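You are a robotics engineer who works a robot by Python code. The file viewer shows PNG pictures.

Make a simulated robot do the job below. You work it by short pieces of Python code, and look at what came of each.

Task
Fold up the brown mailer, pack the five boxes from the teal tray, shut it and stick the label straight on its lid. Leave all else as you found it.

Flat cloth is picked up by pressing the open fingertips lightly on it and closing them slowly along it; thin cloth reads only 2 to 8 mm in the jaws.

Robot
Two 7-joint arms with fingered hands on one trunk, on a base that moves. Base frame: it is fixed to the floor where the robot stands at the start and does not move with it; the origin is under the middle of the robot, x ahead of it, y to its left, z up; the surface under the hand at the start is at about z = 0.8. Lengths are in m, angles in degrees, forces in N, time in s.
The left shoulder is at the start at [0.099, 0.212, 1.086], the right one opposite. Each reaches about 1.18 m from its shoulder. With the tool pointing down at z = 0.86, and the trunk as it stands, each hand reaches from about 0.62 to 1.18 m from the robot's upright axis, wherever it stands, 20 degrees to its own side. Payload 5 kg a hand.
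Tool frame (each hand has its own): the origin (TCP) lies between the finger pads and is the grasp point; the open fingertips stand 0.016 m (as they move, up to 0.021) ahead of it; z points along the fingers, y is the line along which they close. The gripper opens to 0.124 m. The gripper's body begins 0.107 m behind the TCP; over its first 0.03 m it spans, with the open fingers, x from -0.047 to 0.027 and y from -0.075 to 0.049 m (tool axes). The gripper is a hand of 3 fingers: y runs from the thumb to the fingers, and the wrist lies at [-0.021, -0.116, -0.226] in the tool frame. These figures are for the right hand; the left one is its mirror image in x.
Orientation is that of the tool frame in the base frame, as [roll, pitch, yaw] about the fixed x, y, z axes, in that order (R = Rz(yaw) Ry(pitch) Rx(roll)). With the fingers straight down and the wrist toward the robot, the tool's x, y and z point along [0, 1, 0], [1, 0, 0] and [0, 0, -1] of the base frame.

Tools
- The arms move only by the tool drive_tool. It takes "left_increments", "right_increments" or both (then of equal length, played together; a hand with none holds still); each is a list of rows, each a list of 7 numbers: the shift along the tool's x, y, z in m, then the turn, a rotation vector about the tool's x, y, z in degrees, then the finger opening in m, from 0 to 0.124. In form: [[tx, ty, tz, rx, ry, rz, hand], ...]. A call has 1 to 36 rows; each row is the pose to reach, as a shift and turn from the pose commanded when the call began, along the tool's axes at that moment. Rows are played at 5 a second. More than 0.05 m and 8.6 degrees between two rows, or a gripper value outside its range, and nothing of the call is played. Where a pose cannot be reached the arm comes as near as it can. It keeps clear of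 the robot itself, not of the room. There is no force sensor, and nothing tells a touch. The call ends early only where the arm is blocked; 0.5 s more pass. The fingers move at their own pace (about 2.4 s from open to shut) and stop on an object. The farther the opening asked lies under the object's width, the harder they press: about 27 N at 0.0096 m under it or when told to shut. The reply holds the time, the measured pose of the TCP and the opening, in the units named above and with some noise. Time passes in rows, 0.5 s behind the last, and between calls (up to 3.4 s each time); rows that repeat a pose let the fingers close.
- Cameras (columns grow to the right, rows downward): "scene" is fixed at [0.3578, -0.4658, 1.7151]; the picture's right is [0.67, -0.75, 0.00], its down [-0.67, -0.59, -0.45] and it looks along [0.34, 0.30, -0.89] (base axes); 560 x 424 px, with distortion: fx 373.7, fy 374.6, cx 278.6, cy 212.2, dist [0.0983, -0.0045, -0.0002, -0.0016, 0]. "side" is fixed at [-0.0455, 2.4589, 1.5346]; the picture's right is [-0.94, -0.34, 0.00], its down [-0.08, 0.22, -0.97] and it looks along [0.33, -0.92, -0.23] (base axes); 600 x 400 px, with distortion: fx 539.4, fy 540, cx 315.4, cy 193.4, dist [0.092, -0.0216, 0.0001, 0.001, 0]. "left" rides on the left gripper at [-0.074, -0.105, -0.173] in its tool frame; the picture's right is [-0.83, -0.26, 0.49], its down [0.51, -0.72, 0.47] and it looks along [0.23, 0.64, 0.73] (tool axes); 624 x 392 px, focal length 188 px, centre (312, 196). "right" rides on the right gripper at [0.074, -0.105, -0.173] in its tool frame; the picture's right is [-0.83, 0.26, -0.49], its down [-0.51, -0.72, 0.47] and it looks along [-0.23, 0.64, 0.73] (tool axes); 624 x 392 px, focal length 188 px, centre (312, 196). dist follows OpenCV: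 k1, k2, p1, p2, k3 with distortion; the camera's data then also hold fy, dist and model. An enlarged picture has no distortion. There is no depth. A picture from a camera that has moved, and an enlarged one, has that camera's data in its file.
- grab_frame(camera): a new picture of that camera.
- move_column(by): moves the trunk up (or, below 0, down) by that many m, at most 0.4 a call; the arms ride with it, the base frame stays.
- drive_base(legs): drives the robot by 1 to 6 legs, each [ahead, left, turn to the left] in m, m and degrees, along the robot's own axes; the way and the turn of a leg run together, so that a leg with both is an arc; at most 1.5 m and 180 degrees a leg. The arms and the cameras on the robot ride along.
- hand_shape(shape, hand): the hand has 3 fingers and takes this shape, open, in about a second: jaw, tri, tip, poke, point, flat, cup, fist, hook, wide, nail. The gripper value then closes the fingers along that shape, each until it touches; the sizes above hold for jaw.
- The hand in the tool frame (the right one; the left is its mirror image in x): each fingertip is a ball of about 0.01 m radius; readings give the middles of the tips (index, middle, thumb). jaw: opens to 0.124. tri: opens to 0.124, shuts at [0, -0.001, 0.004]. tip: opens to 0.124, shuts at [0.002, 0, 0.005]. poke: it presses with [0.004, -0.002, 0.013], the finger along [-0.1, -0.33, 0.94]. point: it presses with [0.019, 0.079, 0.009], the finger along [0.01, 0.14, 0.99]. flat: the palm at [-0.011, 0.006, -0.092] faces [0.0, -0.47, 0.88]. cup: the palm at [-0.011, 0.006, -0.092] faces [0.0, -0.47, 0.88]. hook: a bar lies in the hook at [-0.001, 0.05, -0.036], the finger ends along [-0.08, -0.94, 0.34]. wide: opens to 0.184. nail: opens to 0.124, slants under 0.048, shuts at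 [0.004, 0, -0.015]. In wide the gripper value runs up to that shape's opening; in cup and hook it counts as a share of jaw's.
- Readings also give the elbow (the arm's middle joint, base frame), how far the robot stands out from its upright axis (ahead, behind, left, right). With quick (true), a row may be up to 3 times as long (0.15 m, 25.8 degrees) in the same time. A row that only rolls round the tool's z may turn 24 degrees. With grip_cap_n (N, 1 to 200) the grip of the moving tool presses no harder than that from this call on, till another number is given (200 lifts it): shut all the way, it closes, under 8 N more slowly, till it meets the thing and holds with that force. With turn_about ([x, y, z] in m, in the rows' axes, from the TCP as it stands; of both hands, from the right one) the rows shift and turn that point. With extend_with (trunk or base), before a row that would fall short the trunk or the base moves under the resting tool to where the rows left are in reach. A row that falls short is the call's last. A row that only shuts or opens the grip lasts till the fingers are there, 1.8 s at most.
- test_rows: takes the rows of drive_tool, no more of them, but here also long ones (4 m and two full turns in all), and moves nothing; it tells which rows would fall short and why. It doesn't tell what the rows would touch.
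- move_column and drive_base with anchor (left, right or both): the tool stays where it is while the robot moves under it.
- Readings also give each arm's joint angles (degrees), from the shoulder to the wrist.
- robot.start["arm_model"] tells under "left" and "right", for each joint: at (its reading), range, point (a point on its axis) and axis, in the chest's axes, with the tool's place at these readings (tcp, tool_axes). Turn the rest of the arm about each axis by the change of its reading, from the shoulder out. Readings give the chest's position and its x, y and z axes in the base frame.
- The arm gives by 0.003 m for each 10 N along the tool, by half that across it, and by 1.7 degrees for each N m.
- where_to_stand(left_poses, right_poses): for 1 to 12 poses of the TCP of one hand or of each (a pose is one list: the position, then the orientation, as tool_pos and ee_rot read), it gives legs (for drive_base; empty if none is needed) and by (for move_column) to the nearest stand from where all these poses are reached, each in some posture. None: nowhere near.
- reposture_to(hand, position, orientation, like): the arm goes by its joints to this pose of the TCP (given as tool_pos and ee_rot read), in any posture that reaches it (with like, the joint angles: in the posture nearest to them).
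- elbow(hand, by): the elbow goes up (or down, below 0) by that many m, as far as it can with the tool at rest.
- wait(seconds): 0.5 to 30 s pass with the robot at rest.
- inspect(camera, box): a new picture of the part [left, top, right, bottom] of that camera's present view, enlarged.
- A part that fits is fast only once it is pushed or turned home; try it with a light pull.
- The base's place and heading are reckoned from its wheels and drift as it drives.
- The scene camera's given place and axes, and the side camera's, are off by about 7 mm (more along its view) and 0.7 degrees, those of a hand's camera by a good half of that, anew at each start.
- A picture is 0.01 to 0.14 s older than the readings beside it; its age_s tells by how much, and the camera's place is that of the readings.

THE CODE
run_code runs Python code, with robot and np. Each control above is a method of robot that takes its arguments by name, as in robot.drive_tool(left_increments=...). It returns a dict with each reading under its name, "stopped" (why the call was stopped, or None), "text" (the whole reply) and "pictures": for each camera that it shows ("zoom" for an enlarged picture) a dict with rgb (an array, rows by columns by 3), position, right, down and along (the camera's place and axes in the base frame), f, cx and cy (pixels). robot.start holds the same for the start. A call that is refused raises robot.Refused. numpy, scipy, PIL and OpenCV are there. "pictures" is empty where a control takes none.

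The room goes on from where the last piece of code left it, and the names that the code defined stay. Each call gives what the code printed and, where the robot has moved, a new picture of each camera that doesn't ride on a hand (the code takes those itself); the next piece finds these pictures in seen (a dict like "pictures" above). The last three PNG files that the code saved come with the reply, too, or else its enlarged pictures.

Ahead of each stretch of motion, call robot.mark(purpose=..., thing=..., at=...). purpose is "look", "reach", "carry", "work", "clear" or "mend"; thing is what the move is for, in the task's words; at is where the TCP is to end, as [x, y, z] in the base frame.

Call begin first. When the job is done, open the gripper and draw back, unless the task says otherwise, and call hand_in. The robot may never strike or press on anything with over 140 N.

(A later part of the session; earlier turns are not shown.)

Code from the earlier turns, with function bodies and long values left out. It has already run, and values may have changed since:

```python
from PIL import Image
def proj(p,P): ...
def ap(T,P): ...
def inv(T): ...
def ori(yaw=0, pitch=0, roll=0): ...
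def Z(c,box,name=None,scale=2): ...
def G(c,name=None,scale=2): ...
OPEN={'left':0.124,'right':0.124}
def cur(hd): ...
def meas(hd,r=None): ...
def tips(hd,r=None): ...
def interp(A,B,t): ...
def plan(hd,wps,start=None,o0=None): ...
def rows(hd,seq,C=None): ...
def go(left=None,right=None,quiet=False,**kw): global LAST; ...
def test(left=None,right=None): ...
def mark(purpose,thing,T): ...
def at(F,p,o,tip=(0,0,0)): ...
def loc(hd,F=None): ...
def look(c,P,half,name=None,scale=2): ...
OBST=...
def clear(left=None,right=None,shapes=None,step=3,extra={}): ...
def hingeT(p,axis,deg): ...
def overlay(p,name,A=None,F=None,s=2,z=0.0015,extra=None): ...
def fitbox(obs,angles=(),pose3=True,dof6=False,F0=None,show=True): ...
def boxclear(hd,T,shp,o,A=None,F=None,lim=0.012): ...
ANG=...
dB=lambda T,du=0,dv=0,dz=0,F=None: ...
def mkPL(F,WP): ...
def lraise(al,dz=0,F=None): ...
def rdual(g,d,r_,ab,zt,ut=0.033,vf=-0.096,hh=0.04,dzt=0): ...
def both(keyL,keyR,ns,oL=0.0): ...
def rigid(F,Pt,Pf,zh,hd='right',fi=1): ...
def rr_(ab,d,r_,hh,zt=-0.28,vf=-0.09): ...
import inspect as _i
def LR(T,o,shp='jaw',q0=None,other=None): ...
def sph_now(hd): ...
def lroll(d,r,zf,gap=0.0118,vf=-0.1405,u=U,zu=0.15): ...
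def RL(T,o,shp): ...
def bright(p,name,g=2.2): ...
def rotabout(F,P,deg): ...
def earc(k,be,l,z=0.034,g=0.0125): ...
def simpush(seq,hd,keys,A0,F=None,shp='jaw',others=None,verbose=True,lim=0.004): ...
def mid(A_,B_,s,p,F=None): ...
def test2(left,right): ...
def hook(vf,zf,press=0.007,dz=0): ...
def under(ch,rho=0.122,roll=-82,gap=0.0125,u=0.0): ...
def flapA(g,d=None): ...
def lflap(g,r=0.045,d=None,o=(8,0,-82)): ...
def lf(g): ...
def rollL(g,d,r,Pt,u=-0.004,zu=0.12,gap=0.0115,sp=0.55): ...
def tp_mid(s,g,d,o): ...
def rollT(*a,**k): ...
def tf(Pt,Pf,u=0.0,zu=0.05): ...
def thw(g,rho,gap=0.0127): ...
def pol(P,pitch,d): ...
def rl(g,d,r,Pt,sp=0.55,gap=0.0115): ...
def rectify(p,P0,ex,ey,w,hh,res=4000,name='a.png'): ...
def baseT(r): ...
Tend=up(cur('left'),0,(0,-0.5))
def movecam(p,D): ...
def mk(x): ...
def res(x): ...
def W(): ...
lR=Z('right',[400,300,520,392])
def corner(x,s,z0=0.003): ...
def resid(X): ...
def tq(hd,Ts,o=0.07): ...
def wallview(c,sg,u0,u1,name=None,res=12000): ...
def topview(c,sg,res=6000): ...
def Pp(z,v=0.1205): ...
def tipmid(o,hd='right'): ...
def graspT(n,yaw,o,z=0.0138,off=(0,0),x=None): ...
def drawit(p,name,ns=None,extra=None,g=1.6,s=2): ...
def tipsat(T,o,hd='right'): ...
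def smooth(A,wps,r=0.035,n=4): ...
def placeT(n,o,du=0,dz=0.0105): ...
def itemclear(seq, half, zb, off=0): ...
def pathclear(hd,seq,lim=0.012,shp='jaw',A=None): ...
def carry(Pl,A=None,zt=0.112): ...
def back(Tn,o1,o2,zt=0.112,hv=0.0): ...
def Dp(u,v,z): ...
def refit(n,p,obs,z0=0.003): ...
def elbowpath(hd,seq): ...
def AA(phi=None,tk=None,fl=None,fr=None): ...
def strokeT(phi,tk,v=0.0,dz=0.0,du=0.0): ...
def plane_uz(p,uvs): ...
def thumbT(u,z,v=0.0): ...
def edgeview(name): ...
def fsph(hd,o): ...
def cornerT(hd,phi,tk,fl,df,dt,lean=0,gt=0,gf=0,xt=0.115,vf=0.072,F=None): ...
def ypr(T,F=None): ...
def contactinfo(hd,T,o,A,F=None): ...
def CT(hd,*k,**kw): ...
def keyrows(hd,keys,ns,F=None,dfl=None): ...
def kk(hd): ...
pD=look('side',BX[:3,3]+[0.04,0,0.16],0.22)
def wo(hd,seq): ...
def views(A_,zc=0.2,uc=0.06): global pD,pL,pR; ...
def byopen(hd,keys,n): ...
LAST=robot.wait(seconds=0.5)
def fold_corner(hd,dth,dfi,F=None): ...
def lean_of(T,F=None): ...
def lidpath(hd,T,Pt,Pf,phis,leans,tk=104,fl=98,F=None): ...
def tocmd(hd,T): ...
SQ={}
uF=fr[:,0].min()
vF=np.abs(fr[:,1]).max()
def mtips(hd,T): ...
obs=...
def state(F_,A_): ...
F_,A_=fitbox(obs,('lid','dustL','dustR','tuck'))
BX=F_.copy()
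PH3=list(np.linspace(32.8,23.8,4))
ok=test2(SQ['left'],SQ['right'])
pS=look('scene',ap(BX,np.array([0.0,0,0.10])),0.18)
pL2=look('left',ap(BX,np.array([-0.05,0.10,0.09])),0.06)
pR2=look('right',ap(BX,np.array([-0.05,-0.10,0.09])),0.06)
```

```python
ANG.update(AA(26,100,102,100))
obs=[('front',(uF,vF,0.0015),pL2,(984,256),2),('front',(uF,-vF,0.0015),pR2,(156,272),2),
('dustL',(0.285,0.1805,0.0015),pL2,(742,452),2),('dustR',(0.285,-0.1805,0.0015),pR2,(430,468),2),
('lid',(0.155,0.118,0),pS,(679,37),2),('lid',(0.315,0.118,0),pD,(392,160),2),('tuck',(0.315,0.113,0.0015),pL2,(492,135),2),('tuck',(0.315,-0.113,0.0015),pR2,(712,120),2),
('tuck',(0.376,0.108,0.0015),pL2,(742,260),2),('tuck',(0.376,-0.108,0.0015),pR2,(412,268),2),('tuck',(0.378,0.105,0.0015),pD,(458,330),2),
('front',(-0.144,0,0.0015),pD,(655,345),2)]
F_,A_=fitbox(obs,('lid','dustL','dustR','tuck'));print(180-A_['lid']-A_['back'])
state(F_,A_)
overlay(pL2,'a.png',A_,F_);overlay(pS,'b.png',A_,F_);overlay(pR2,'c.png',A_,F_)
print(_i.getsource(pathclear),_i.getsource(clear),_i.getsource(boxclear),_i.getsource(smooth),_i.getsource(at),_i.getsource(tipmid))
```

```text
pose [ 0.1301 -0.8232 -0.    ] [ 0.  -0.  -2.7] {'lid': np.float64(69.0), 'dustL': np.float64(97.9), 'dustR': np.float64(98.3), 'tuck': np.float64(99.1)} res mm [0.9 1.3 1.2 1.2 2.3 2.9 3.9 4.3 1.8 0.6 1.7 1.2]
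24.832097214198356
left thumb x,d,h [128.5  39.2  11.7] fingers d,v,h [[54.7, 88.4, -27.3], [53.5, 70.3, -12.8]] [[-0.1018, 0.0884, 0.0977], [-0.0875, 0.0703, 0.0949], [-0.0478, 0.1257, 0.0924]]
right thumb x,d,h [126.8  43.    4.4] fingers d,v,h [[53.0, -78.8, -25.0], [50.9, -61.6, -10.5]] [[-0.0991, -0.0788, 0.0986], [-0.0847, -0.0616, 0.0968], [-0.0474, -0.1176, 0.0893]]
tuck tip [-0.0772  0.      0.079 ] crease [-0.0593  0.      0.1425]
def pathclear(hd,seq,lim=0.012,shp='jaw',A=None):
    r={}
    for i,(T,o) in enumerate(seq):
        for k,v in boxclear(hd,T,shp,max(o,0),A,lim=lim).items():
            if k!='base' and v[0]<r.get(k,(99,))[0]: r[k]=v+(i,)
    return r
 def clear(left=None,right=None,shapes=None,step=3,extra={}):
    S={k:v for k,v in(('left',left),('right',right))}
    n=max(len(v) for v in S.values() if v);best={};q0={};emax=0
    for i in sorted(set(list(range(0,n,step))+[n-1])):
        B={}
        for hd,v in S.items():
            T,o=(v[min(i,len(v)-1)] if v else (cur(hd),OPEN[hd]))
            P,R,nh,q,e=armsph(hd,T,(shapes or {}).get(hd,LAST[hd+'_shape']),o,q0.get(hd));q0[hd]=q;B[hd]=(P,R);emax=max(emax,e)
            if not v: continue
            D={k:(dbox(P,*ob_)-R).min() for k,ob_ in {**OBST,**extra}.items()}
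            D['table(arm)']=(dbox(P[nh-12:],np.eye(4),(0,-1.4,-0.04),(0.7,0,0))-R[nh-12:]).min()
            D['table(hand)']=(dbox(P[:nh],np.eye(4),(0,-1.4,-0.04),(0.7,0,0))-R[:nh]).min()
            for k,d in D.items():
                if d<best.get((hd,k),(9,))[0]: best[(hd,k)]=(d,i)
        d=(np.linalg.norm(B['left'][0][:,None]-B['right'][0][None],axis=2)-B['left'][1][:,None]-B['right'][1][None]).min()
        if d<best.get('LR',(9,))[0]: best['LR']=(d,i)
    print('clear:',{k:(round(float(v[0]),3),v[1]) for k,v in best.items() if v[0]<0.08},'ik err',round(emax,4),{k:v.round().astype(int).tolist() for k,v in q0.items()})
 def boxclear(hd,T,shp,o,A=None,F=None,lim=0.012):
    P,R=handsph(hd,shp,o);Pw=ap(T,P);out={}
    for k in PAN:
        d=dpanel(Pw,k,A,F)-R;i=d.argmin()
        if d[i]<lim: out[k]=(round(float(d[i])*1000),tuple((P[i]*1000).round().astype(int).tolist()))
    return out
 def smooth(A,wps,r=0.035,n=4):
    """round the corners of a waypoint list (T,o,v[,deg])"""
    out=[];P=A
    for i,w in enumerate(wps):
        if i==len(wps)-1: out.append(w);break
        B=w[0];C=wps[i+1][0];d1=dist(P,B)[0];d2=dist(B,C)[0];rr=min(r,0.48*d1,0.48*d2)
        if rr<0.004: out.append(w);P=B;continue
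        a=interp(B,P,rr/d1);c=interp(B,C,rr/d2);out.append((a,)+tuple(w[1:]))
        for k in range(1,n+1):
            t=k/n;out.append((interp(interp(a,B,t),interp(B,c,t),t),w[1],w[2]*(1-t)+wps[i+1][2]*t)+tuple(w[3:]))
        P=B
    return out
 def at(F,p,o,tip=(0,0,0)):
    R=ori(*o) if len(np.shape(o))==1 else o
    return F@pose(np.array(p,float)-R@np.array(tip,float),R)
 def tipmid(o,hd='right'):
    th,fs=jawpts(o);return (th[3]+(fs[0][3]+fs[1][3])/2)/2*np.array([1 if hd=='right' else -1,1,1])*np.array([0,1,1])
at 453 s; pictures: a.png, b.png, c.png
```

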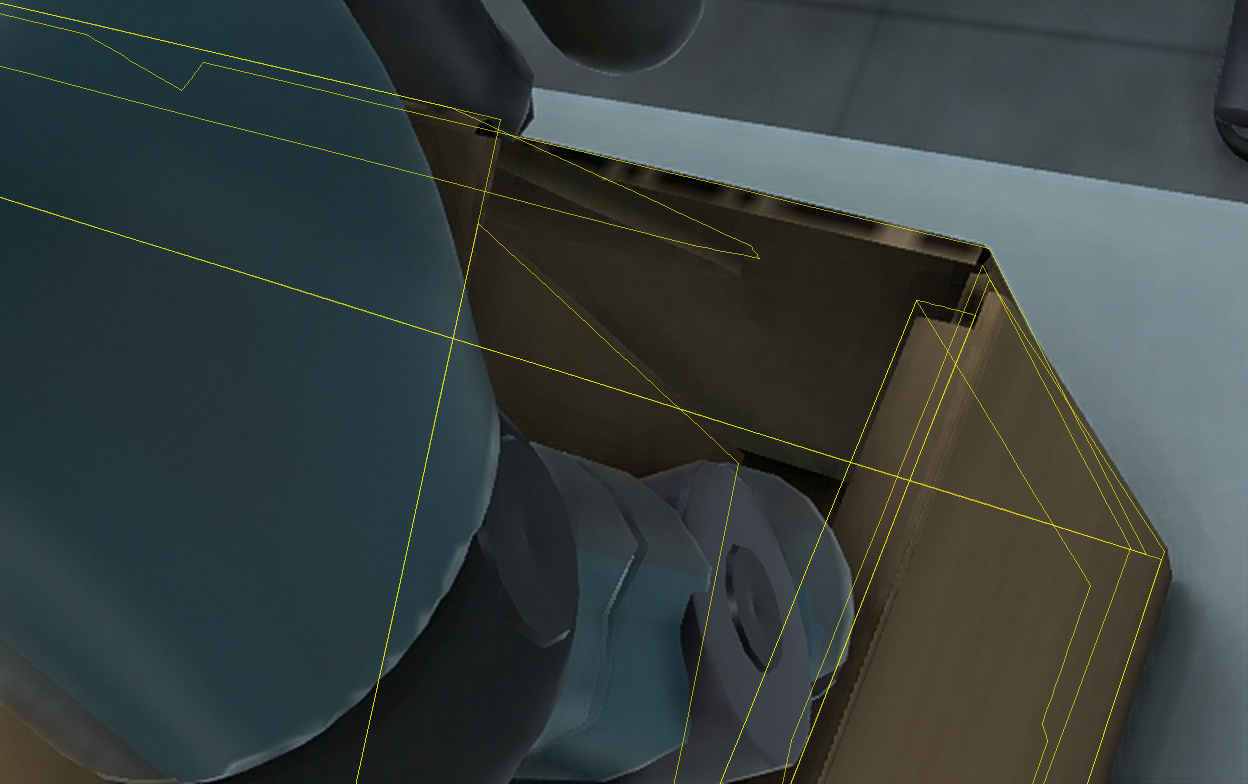

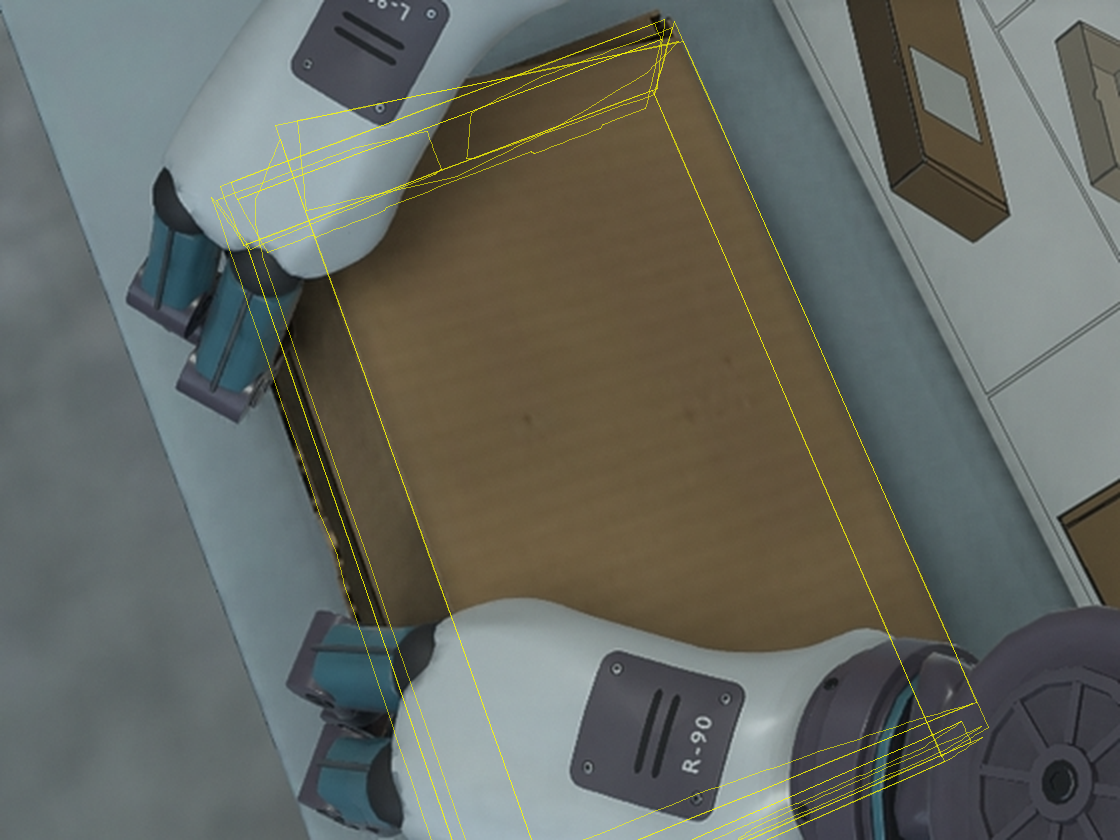

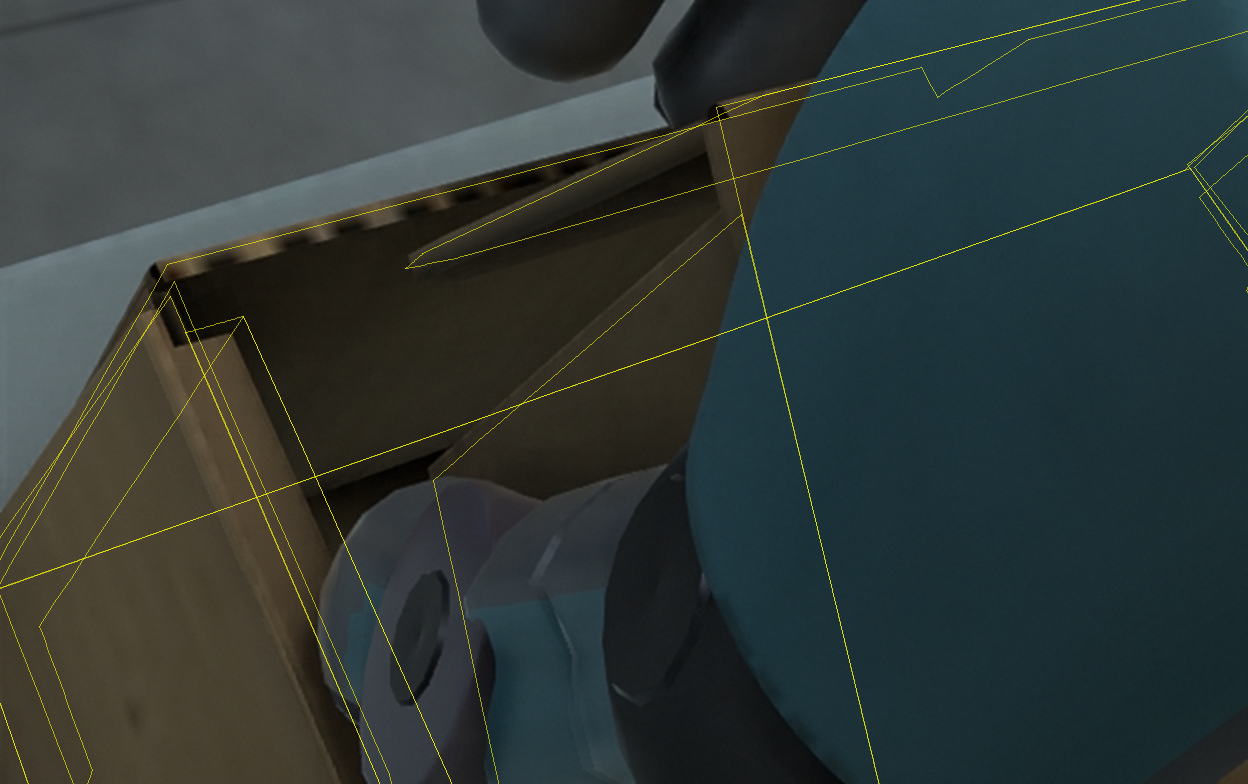

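```python
BX=F_.copy();ANG.update(A_)
oL=OPEN['left'];C0=cur('left');idx=np.array(LAST['left_fingertips'][0])
Rl=(inv(BX)@C0)[:3,:3];print(ypr(C0))
Rl2=ori(-135,2,0)
def Lidx(p,R=Rl2): return wo('left',[(at(BX,p,R,idx),oL)])[0][0]
wp=[(dB(C0,-0.006,0.011,0.006),oL,0.008),(dB(C0,-0.006,0.012,0.078),oL,0.03),(Lidx((-0.052,0.065,0.182)),oL,0.03),(Lidx((-0.043,0.06,0.168)),oL,0.015)]
SL=plan('left',smooth(C0,wp,0.025))
print(len(SL),pathclear('left',SL,A=AA(28,100,92,98)))
for T,o in SL: print(ap(inv(BX),mtips('left',T)).round(3).tolist())
Tend=Lidx((-0.05,0.06,0.125));clear(SL+[(Tend,oL)],None,step=1);test('left',SL+[(Tend,oL),(Lidx((-0.058,0.06,0.088)),oL)])
```

```text
[-140, 5, -8]
8 {'front': (9, (16, 33, 5), 0), 'lid': (-3, (0, -44, -43), 0), 'tuck': (1, (16, 33, 5), 0), 'efL': (7, (0, -33, 3), 0), 'sideL': (4, (0, -33, 3), 0), 'spineL': (3, (0, -33, 3), 0), 'innerL': (4, (0, -33, 3), 0), 'dustL': (-5, (0, -33, 3), 0)}
[[-0.103, 0.088, 0.097], [-0.089, 0.07, 0.094], [-0.048, 0.124, 0.092]]
[[-0.107, 0.096, 0.106], [-0.093, 0.077, 0.103], [-0.052, 0.132, 0.101]]
[[-0.107, 0.096, 0.134], [-0.093, 0.078, 0.131], [-0.052, 0.133, 0.129]]
[[-0.104, 0.095, 0.162], [-0.09, 0.077, 0.159], [-0.05, 0.132, 0.157]]
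[[-0.084, 0.083, 0.177], [-0.069, 0.065, 0.175], [-0.031, 0.122, 0.174]]
[[-0.059, 0.068, 0.18], [-0.043, 0.051, 0.18], [-0.007, 0.108, 0.179]]
[[-0.045, 0.06, 0.173], [-0.029, 0.043, 0.173], [0.007, 0.101, 0.173]]
[[-0.041, 0.058, 0.168], [-0.025, 0.041, 0.168], [0.011, 0.099, 0.167]]
clear: {('left', 'table(hand)'): (0.08, 0), 'LR': (0.062, 8)} ik err 0.0 {'left': [102, 39, -92, 89, -58, 81, 87], 'right': [96, 38, -91, 91, -55, 80, 92]}
Traceback (most recent call last):
  File "code276", line 10, in <module>
    Tend=Lidx((-0.05,0.06,0.125));clear(SL+[(Tend,oL)],None,step=1);test('left',SL+[(Tend,oL),(Lidx((-0.058,0.06,0.088)),oL)])
                                                                    ~~~~^^^^^^^^^^^^^^^^^^^^^^^^^^^^^^^^^^^^^^^^^^^^^^^^^^^^^^
  File "code18", line 80, in test
    idx=np.unique(np.linspace(0,len(v)-1,min(len(v),36)).round().astype(int));a[hd+'_increments']=rows(hd,[v[i] for i in idx])
                                                                                                  ~~~~^^^^^^^^^^^^^^^^^^^^^^^^
  File "code18", line 44, in rows
    for T,o in seq:
        ^^^
ValueError: not enough values to unpack (expected 2, got 1)
at 453 s; pictures: none, as the robot has not moved
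```

```python
wp=[(dB(C0,-0.006,0.015,0.005),oL,0.009),(dB(C0,-0.006,0.017,0.075),oL,0.03),(Lidx((-0.055,0.066,0.180)),oL,0.03),(Lidx((-0.044,0.06,0.168)),oL,0.015)]
SL=plan('left',smooth(C0,wp,0.025))
print(len(SL),pathclear('left',SL[1:],A=AA(28,100,92,98)))
print(robot.test_rows(left_increments=rows('left',SL+[(Tend,oL),(Lidx((-0.058,0.06,0.088)),oL)]))['text'][:200])
mark('reach','lid of the brown mailer',SL[-1][0])
go(SL,None)
for hd in('left','right'): print(hd,loc(hd).round(4).tolist())
pR2=look('right',ap(BX,np.array([-0.05,-0.10,0.09])),0.06);bright(pR2,'b.png',2.8)
pD=look('side',ap(BX,np.array([-0.03,0,0.08])),0.18);overlay(pD,'c.png',ANG)
pL2=look('left',ap(BX,np.array([-0.04,0.08,0.10])),0.10);overlay(pL2,'a.png',ANG)
```

```text
8 {'lid': (6, (0, -33, 3), 2), 'tuck': (7, (16, 33, 5), 0), 'sideL': (10, (0, -33, 3), 0), 'spineL': (10, (0, -33, 3), 0), 'dustL': (5, (0, -33, 3), 0)}
every row is in reach
left fingertips at the last pose, as now bent (base frame): [[0.474, -0.297, 0.888], [0.481, -0.319, 0.888], [0.539, -0.283, 0.887]]
["left joints allow a turn about the tool's z of: [270.0, -70.0]"]
left pos [ 0.1202 -0.7454  0.1732] err mm [-0.5  2.4  2.1] rot err [-0.4  0.   0.4] w 0.0446 jaw q [124, 35, -120, 90, -38, 71, 77] elb [-0.07 -0.38  0.56]
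   tips [[0.0906, -0.7615, 0.1698], [0.107, -0.7788, 0.1703], [0.1434, -0.7236, 0.169]]
right pos [ 0.0557 -0.9141  0.0977] err mm [-0.8  0.3  6.9] rot err [-0.2 -0.9  0.4] w 0.0461 jaw q [84, 37, -72, 92, -65, 90, 98] elb [-0.11 -1.32  0.31]
   tips [[0.028, -0.8982, 0.0976], [0.0416, -0.8787, 0.0984], [0.0771, -0.9385, 0.0891]]
t 455.4 stopped None
left [[-0.0424, 0.0598, 0.1698], [-0.0251, 0.0432, 0.1703], [0.0086, 0.1002, 0.169]]
right [[-0.0985, -0.0798, 0.0976], [-0.0858, -0.0597, 0.0984], [-0.0475, -0.1176, 0.0891]]
at 455 s; pictures: scene, side, b.png, c.png, a.png
```

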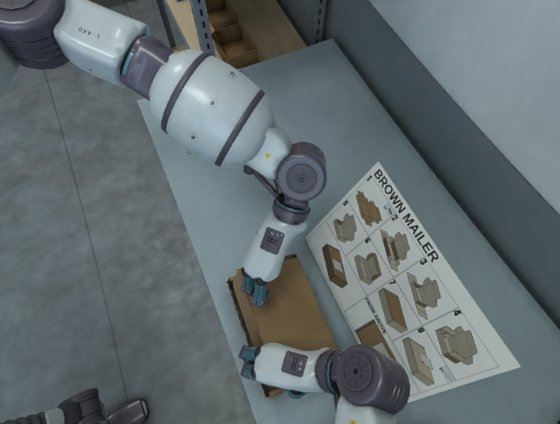

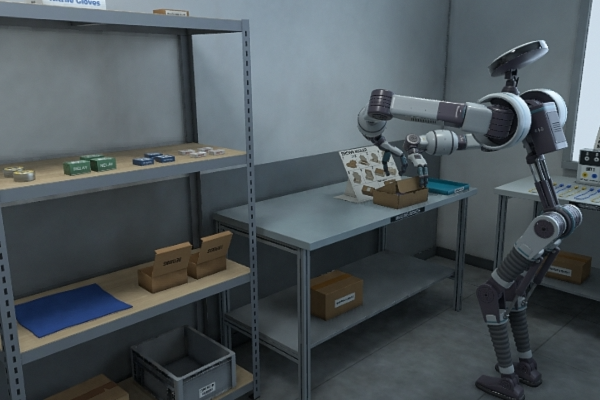

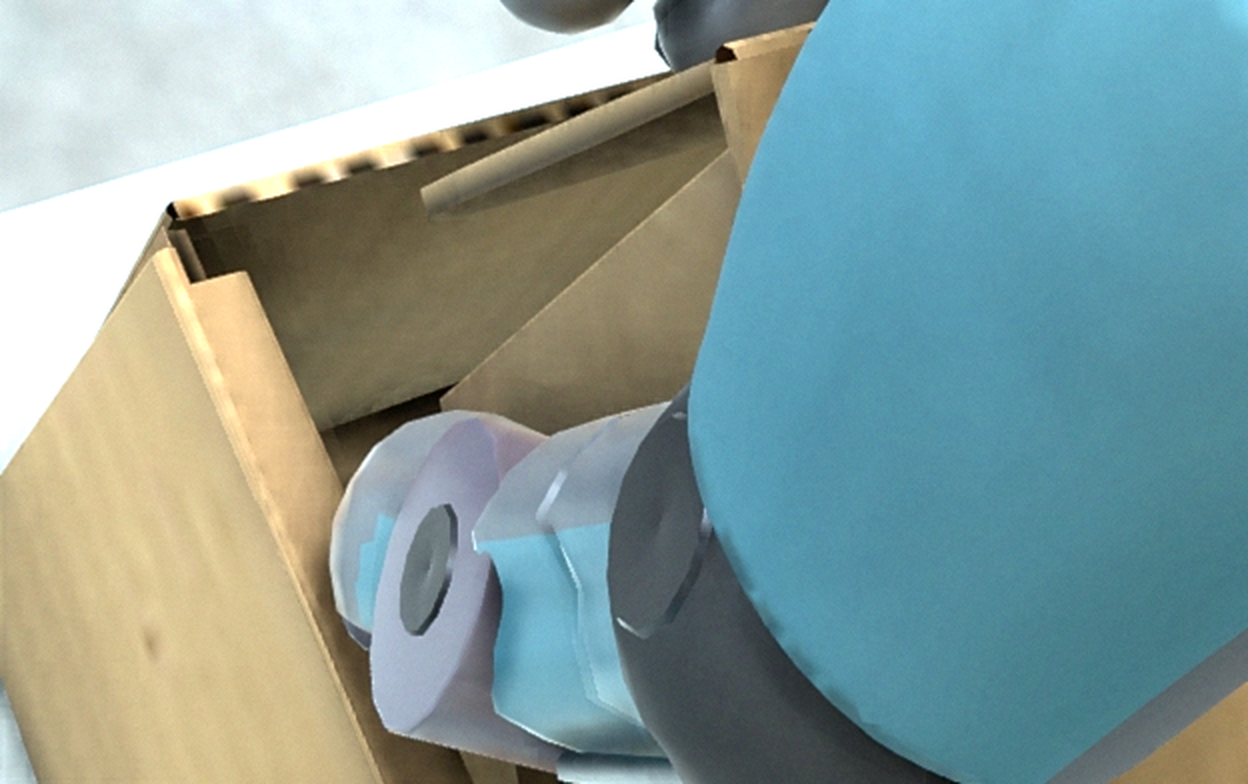

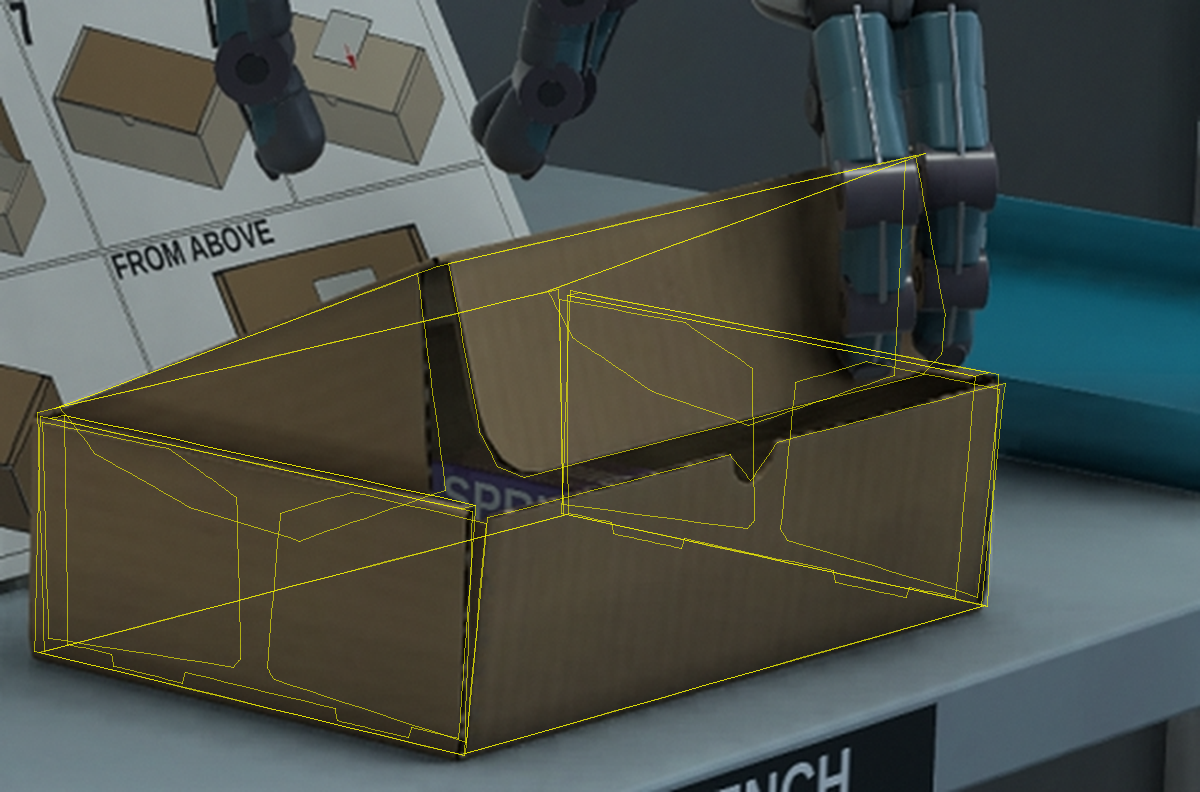

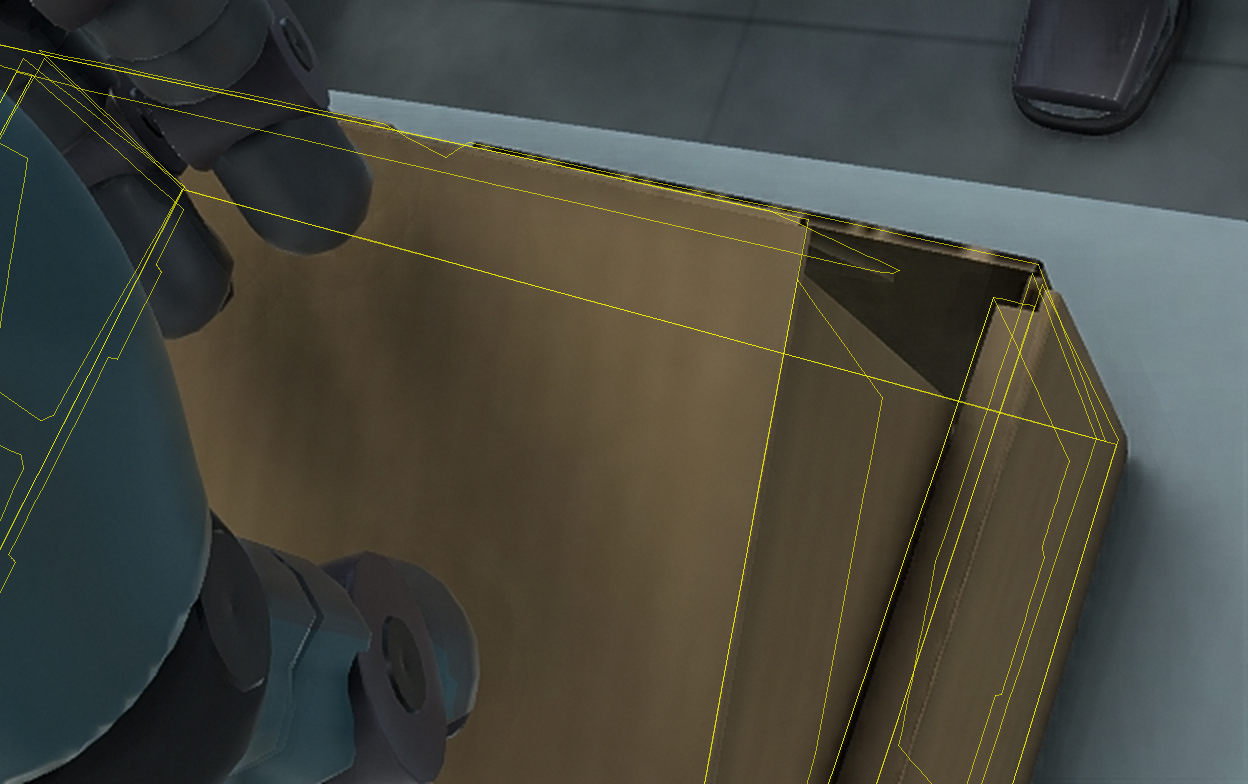

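```python
SL=plan('left',[(Lidx((-0.040,0.06,0.152)),oL,0.012),(Lidx((-0.047,0.06,0.128)),oL,0.006)])
mark('work','lid of the brown mailer',SL[-1][0])
go(SL,None)
for hd in('left','right'): print(hd,loc(hd).round(4).tolist())
A_=AA(17,100,90,108)
pR2=look('right',ap(BX,np.array([-0.05,-0.10,0.09])),0.06);bright(pR2,'b.png',2.8)
pD=look('side',ap(BX,np.array([-0.03,0,0.08])),0.18);overlay(pD,'c.png',A_)
pL2=look('left',ap(BX,np.array([-0.04,0.08,0.10])),0.10);overlay(pL2,'a.png',A_)
```

```text
["left joints allow a turn about the tool's z of: [260.0, -70.0]"]
left pos [ 0.1176 -0.7475  0.1365] err mm [-0.   0.1  5.4] rot err [-0.7  0.3  0.6] w 0.0453 jaw q [121, 35, -120, 89, -39, 69, 76] elb [-0.06 -0.39  0.53]
   tips [[0.0881, -0.763, 0.133], [0.1046, -0.7811, 0.1338], [0.1408, -0.7257, 0.1321]]
right pos [ 0.0552 -0.9145  0.0967] err mm [-1.3 -0.1  5.9] rot err [-0.5 -0.9  0.4] w 0.046 jaw q [84, 37, -72, 92, -66, 90, 98] elb [-0.11 -1.32  0.31]
   tips [[0.0275, -0.8987, 0.0965], [0.0408, -0.8796, 0.0953], [0.0767, -0.9389, 0.0882]]
t 457.3 stopped None
left [[-0.0448, 0.0582, 0.133], [-0.0275, 0.0409, 0.1338], [0.0061, 0.0979, 0.1321]]
right [[-0.0989, -0.0802, 0.0965], [-0.0865, -0.0605, 0.0953], [-0.0479, -0.1181, 0.0882]]
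at 457 s; pictures: scene, side, b.png, c.png, a.png
```

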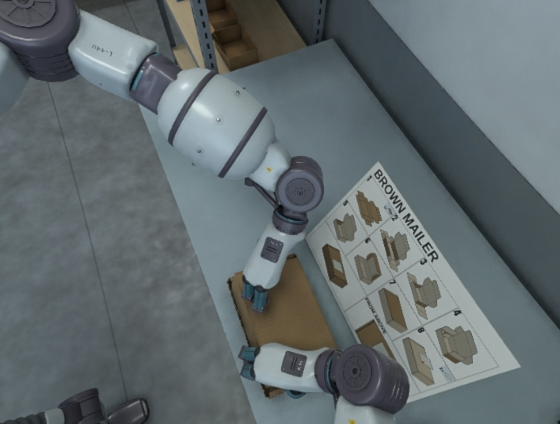

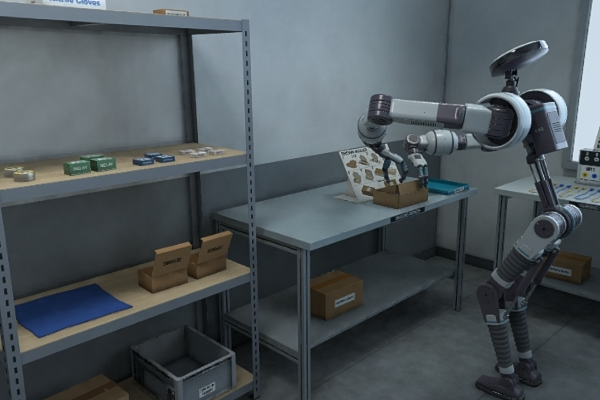

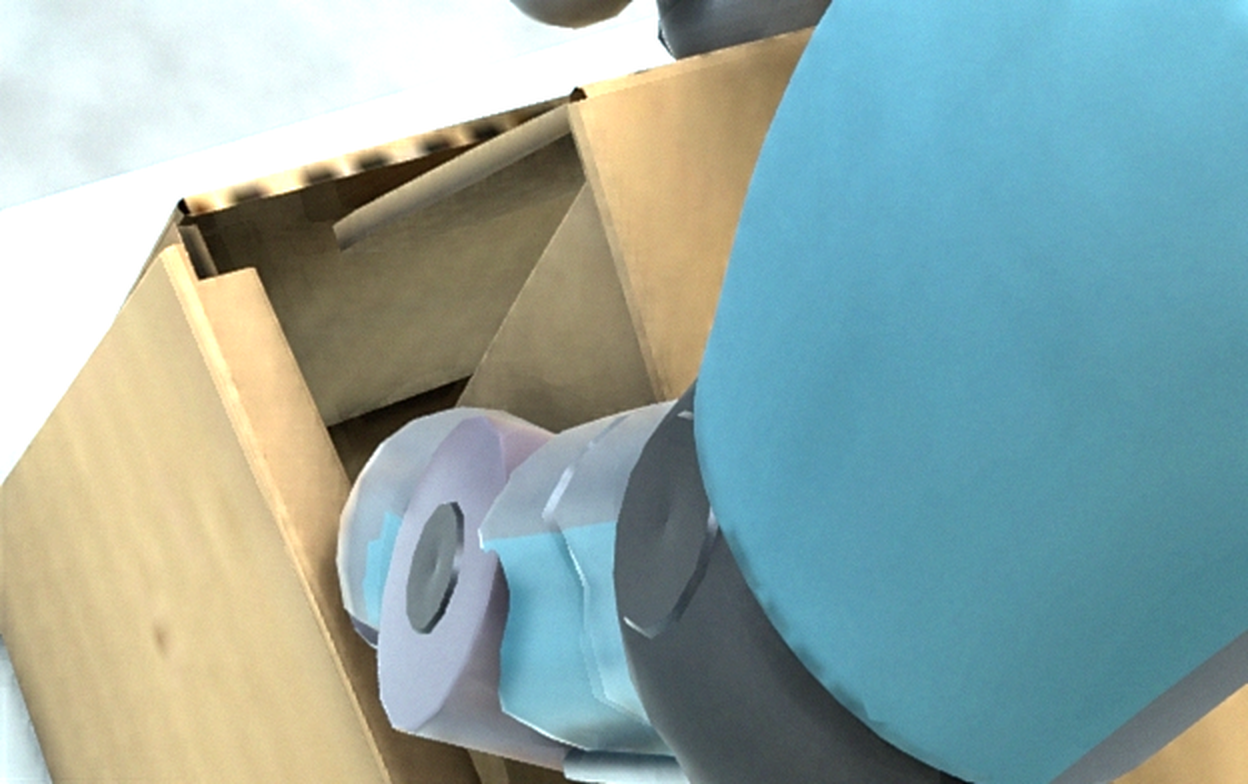

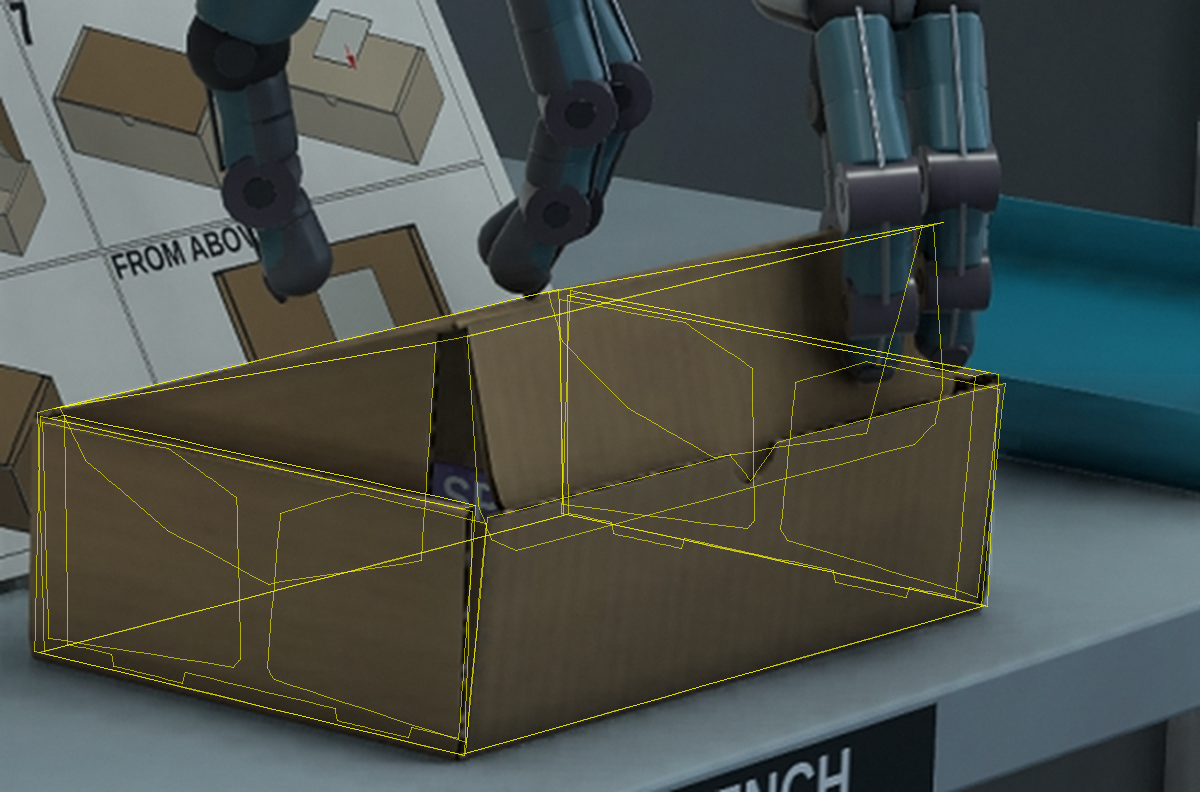

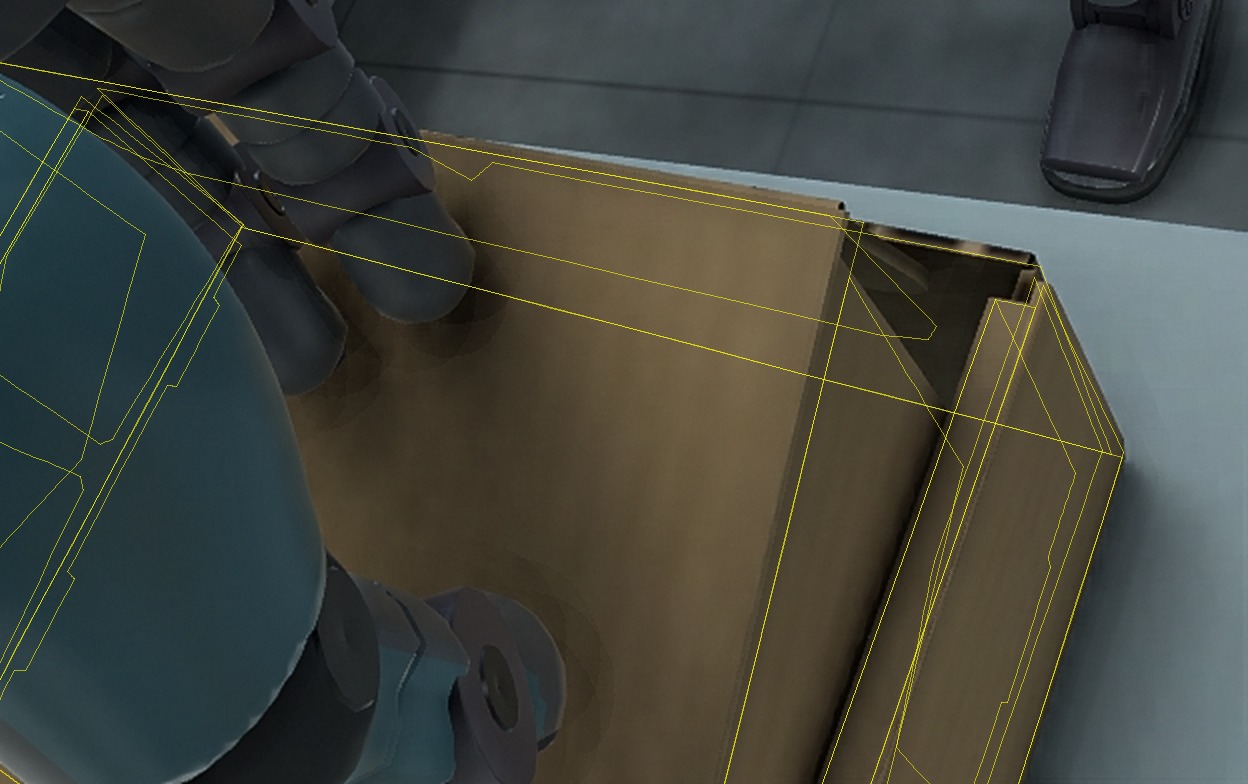

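```python
Image.fromarray(lR['rgb']).resize((lR['rgb'].shape[1]*2,lR['rgb'].shape[0]*2),Image.LANCZOS).save('a.png');print({k:(np.round(v,3) if k!='rgb' else v.shape) for k,v in lR.items() if k in('position','along','f','rgb')})
for cam in('scene','side','left','right'):
    p=G(cam,'x.png');print(cam,proj(p,np.array([[0.55,-1.2,0.05]])),(np.array([0.55,-1.2,0.05])-p['position'])@p['along'])
pD=look('side',np.array([0.5,-1.22,0.05]),0.18);bright(pD,'b.png',1.5)
pR=G('right','c.png')
print(OBST.keys(),[ (k,np.round(v[0][:3,3],3),v[1],v[2]) for k,v in OBST.items()])
```

```text
{'position': array([ 0.071, -1.333,  0.354]), 'along': array([ 0.248,  0.638, -0.729]), 'f': np.float64(800.2), 'rgb': (392, 624, 3)}
Traceback (most recent call last):
  File "code279", line 3, in <module>
    p=G(cam,'x.png');print(cam,proj(p,np.array([[0.55,-1.2,0.05]])),(np.array([0.55,-1.2,0.05])-p['position'])@p['along'])
  File "code18", line 12, in G
    return cam(p,c)
TypeError: 'str' object is not callable
at 457 s; pictures: a.png, x.png
```

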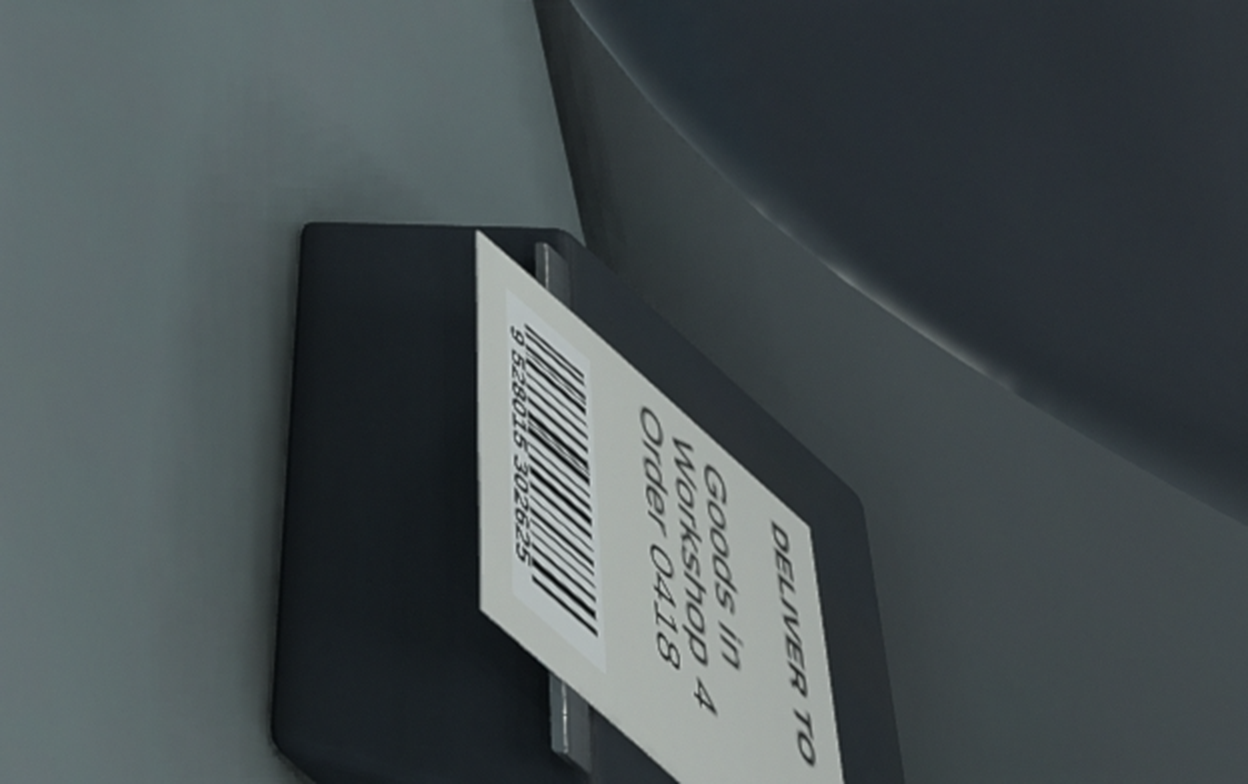

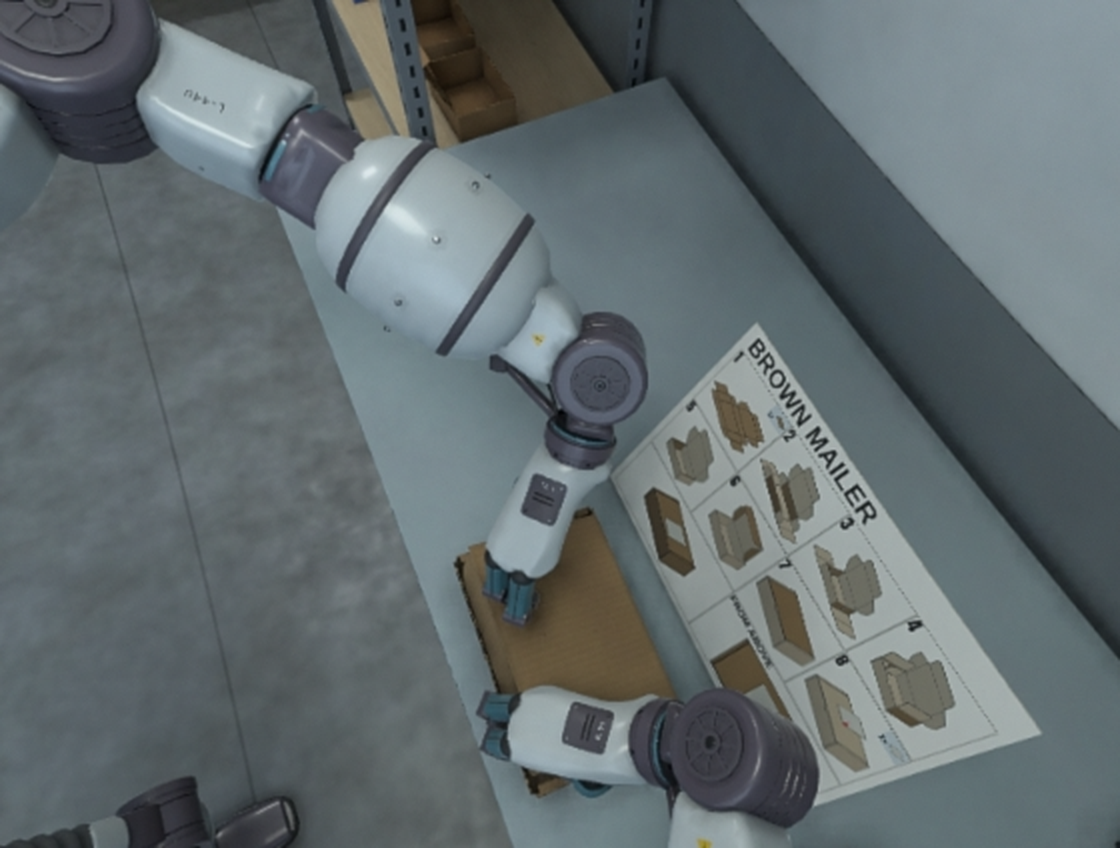

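```python
import linecache,re as _re
found=[]
for k in list(linecache.cache.keys()):
    if not str(k).startswith('code'): continue
    src=''.join(linecache.getlines(k))
    if 'def cam(' in src: found.append(k)
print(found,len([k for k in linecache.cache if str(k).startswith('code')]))
import ast
for k in found:
    src=''.join(linecache.getlines(k))
    for n in ast.parse(src).body:
        if isinstance(n,ast.FunctionDef) and n.name=='cam': print(k);print(ast.get_source_segment(src,n));camsrc=ast.get_source_segment(src,n)
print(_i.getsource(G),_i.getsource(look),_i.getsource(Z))
```

```text
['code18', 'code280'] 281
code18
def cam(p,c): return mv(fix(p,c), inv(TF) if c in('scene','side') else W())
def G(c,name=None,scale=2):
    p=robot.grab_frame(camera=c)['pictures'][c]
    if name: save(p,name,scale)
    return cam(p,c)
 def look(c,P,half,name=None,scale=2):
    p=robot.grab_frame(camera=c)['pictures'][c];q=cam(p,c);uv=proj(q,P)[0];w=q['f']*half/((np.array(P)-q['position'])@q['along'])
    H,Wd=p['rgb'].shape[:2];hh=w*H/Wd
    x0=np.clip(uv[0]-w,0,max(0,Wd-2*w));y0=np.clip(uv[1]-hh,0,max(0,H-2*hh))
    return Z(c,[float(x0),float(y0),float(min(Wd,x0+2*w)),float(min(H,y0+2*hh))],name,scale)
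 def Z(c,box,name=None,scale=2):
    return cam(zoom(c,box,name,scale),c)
at 457 s; pictures: none, as the robot has not moved
```

```python
exec(camsrc)
for c_ in('scene','side','left','right'):
    p=G(c_);print(c_,proj(p,np.array([[0.55,-1.2,0.05]])),(np.array([0.55,-1.2,0.05])-p['position'])@p['along'])
pD=look('side',np.array([0.5,-1.22,0.05]),0.18);bright(pD,'a.png',1.5)
pR=G('right','b.png');pL=G('left','c.png')
print([(k,np.round(v[0][:3,3],3),v[1],v[2]) for k,v in OBST.items()])
```

```text
scene [[565.4308 420.2333]] 0.7632907098897632
side [[381.8913 172.6594]] 3.4645196908908305
left [[ 96.0415 378.2872]] 0.41339165251480264
right [[ 296.4929 -374.0767]] -0.16001967848485862
[('post', array([0., 0., 0.]), (0.25, 0.06, -1), (0.3, 0.11, 1)), ('shelf', array([0., 0., 0.]), (0.255, 0.06, 0.22), (0.72, 1.2, 0.32)), ('board', array([0.277, 0.   , 0.   ]), (0, -1.08, 0), (0.006, -0.643, 0.31)), ('stand', array([0., 0., 0.]), (0.28, -1.08, 0), (0.47, -0.643, 0.004)), ('wall', array([0., 0., 0.]), (0.722, -2, -1), (1, 2, 2)), ('wbench', array([0., 0., 0.]), array([-1.3 , -2.06, -0.04]), array([-0.07, -1.47,  0.02]))]
at 457 s; pictures: a.png, b.png, c.png
```

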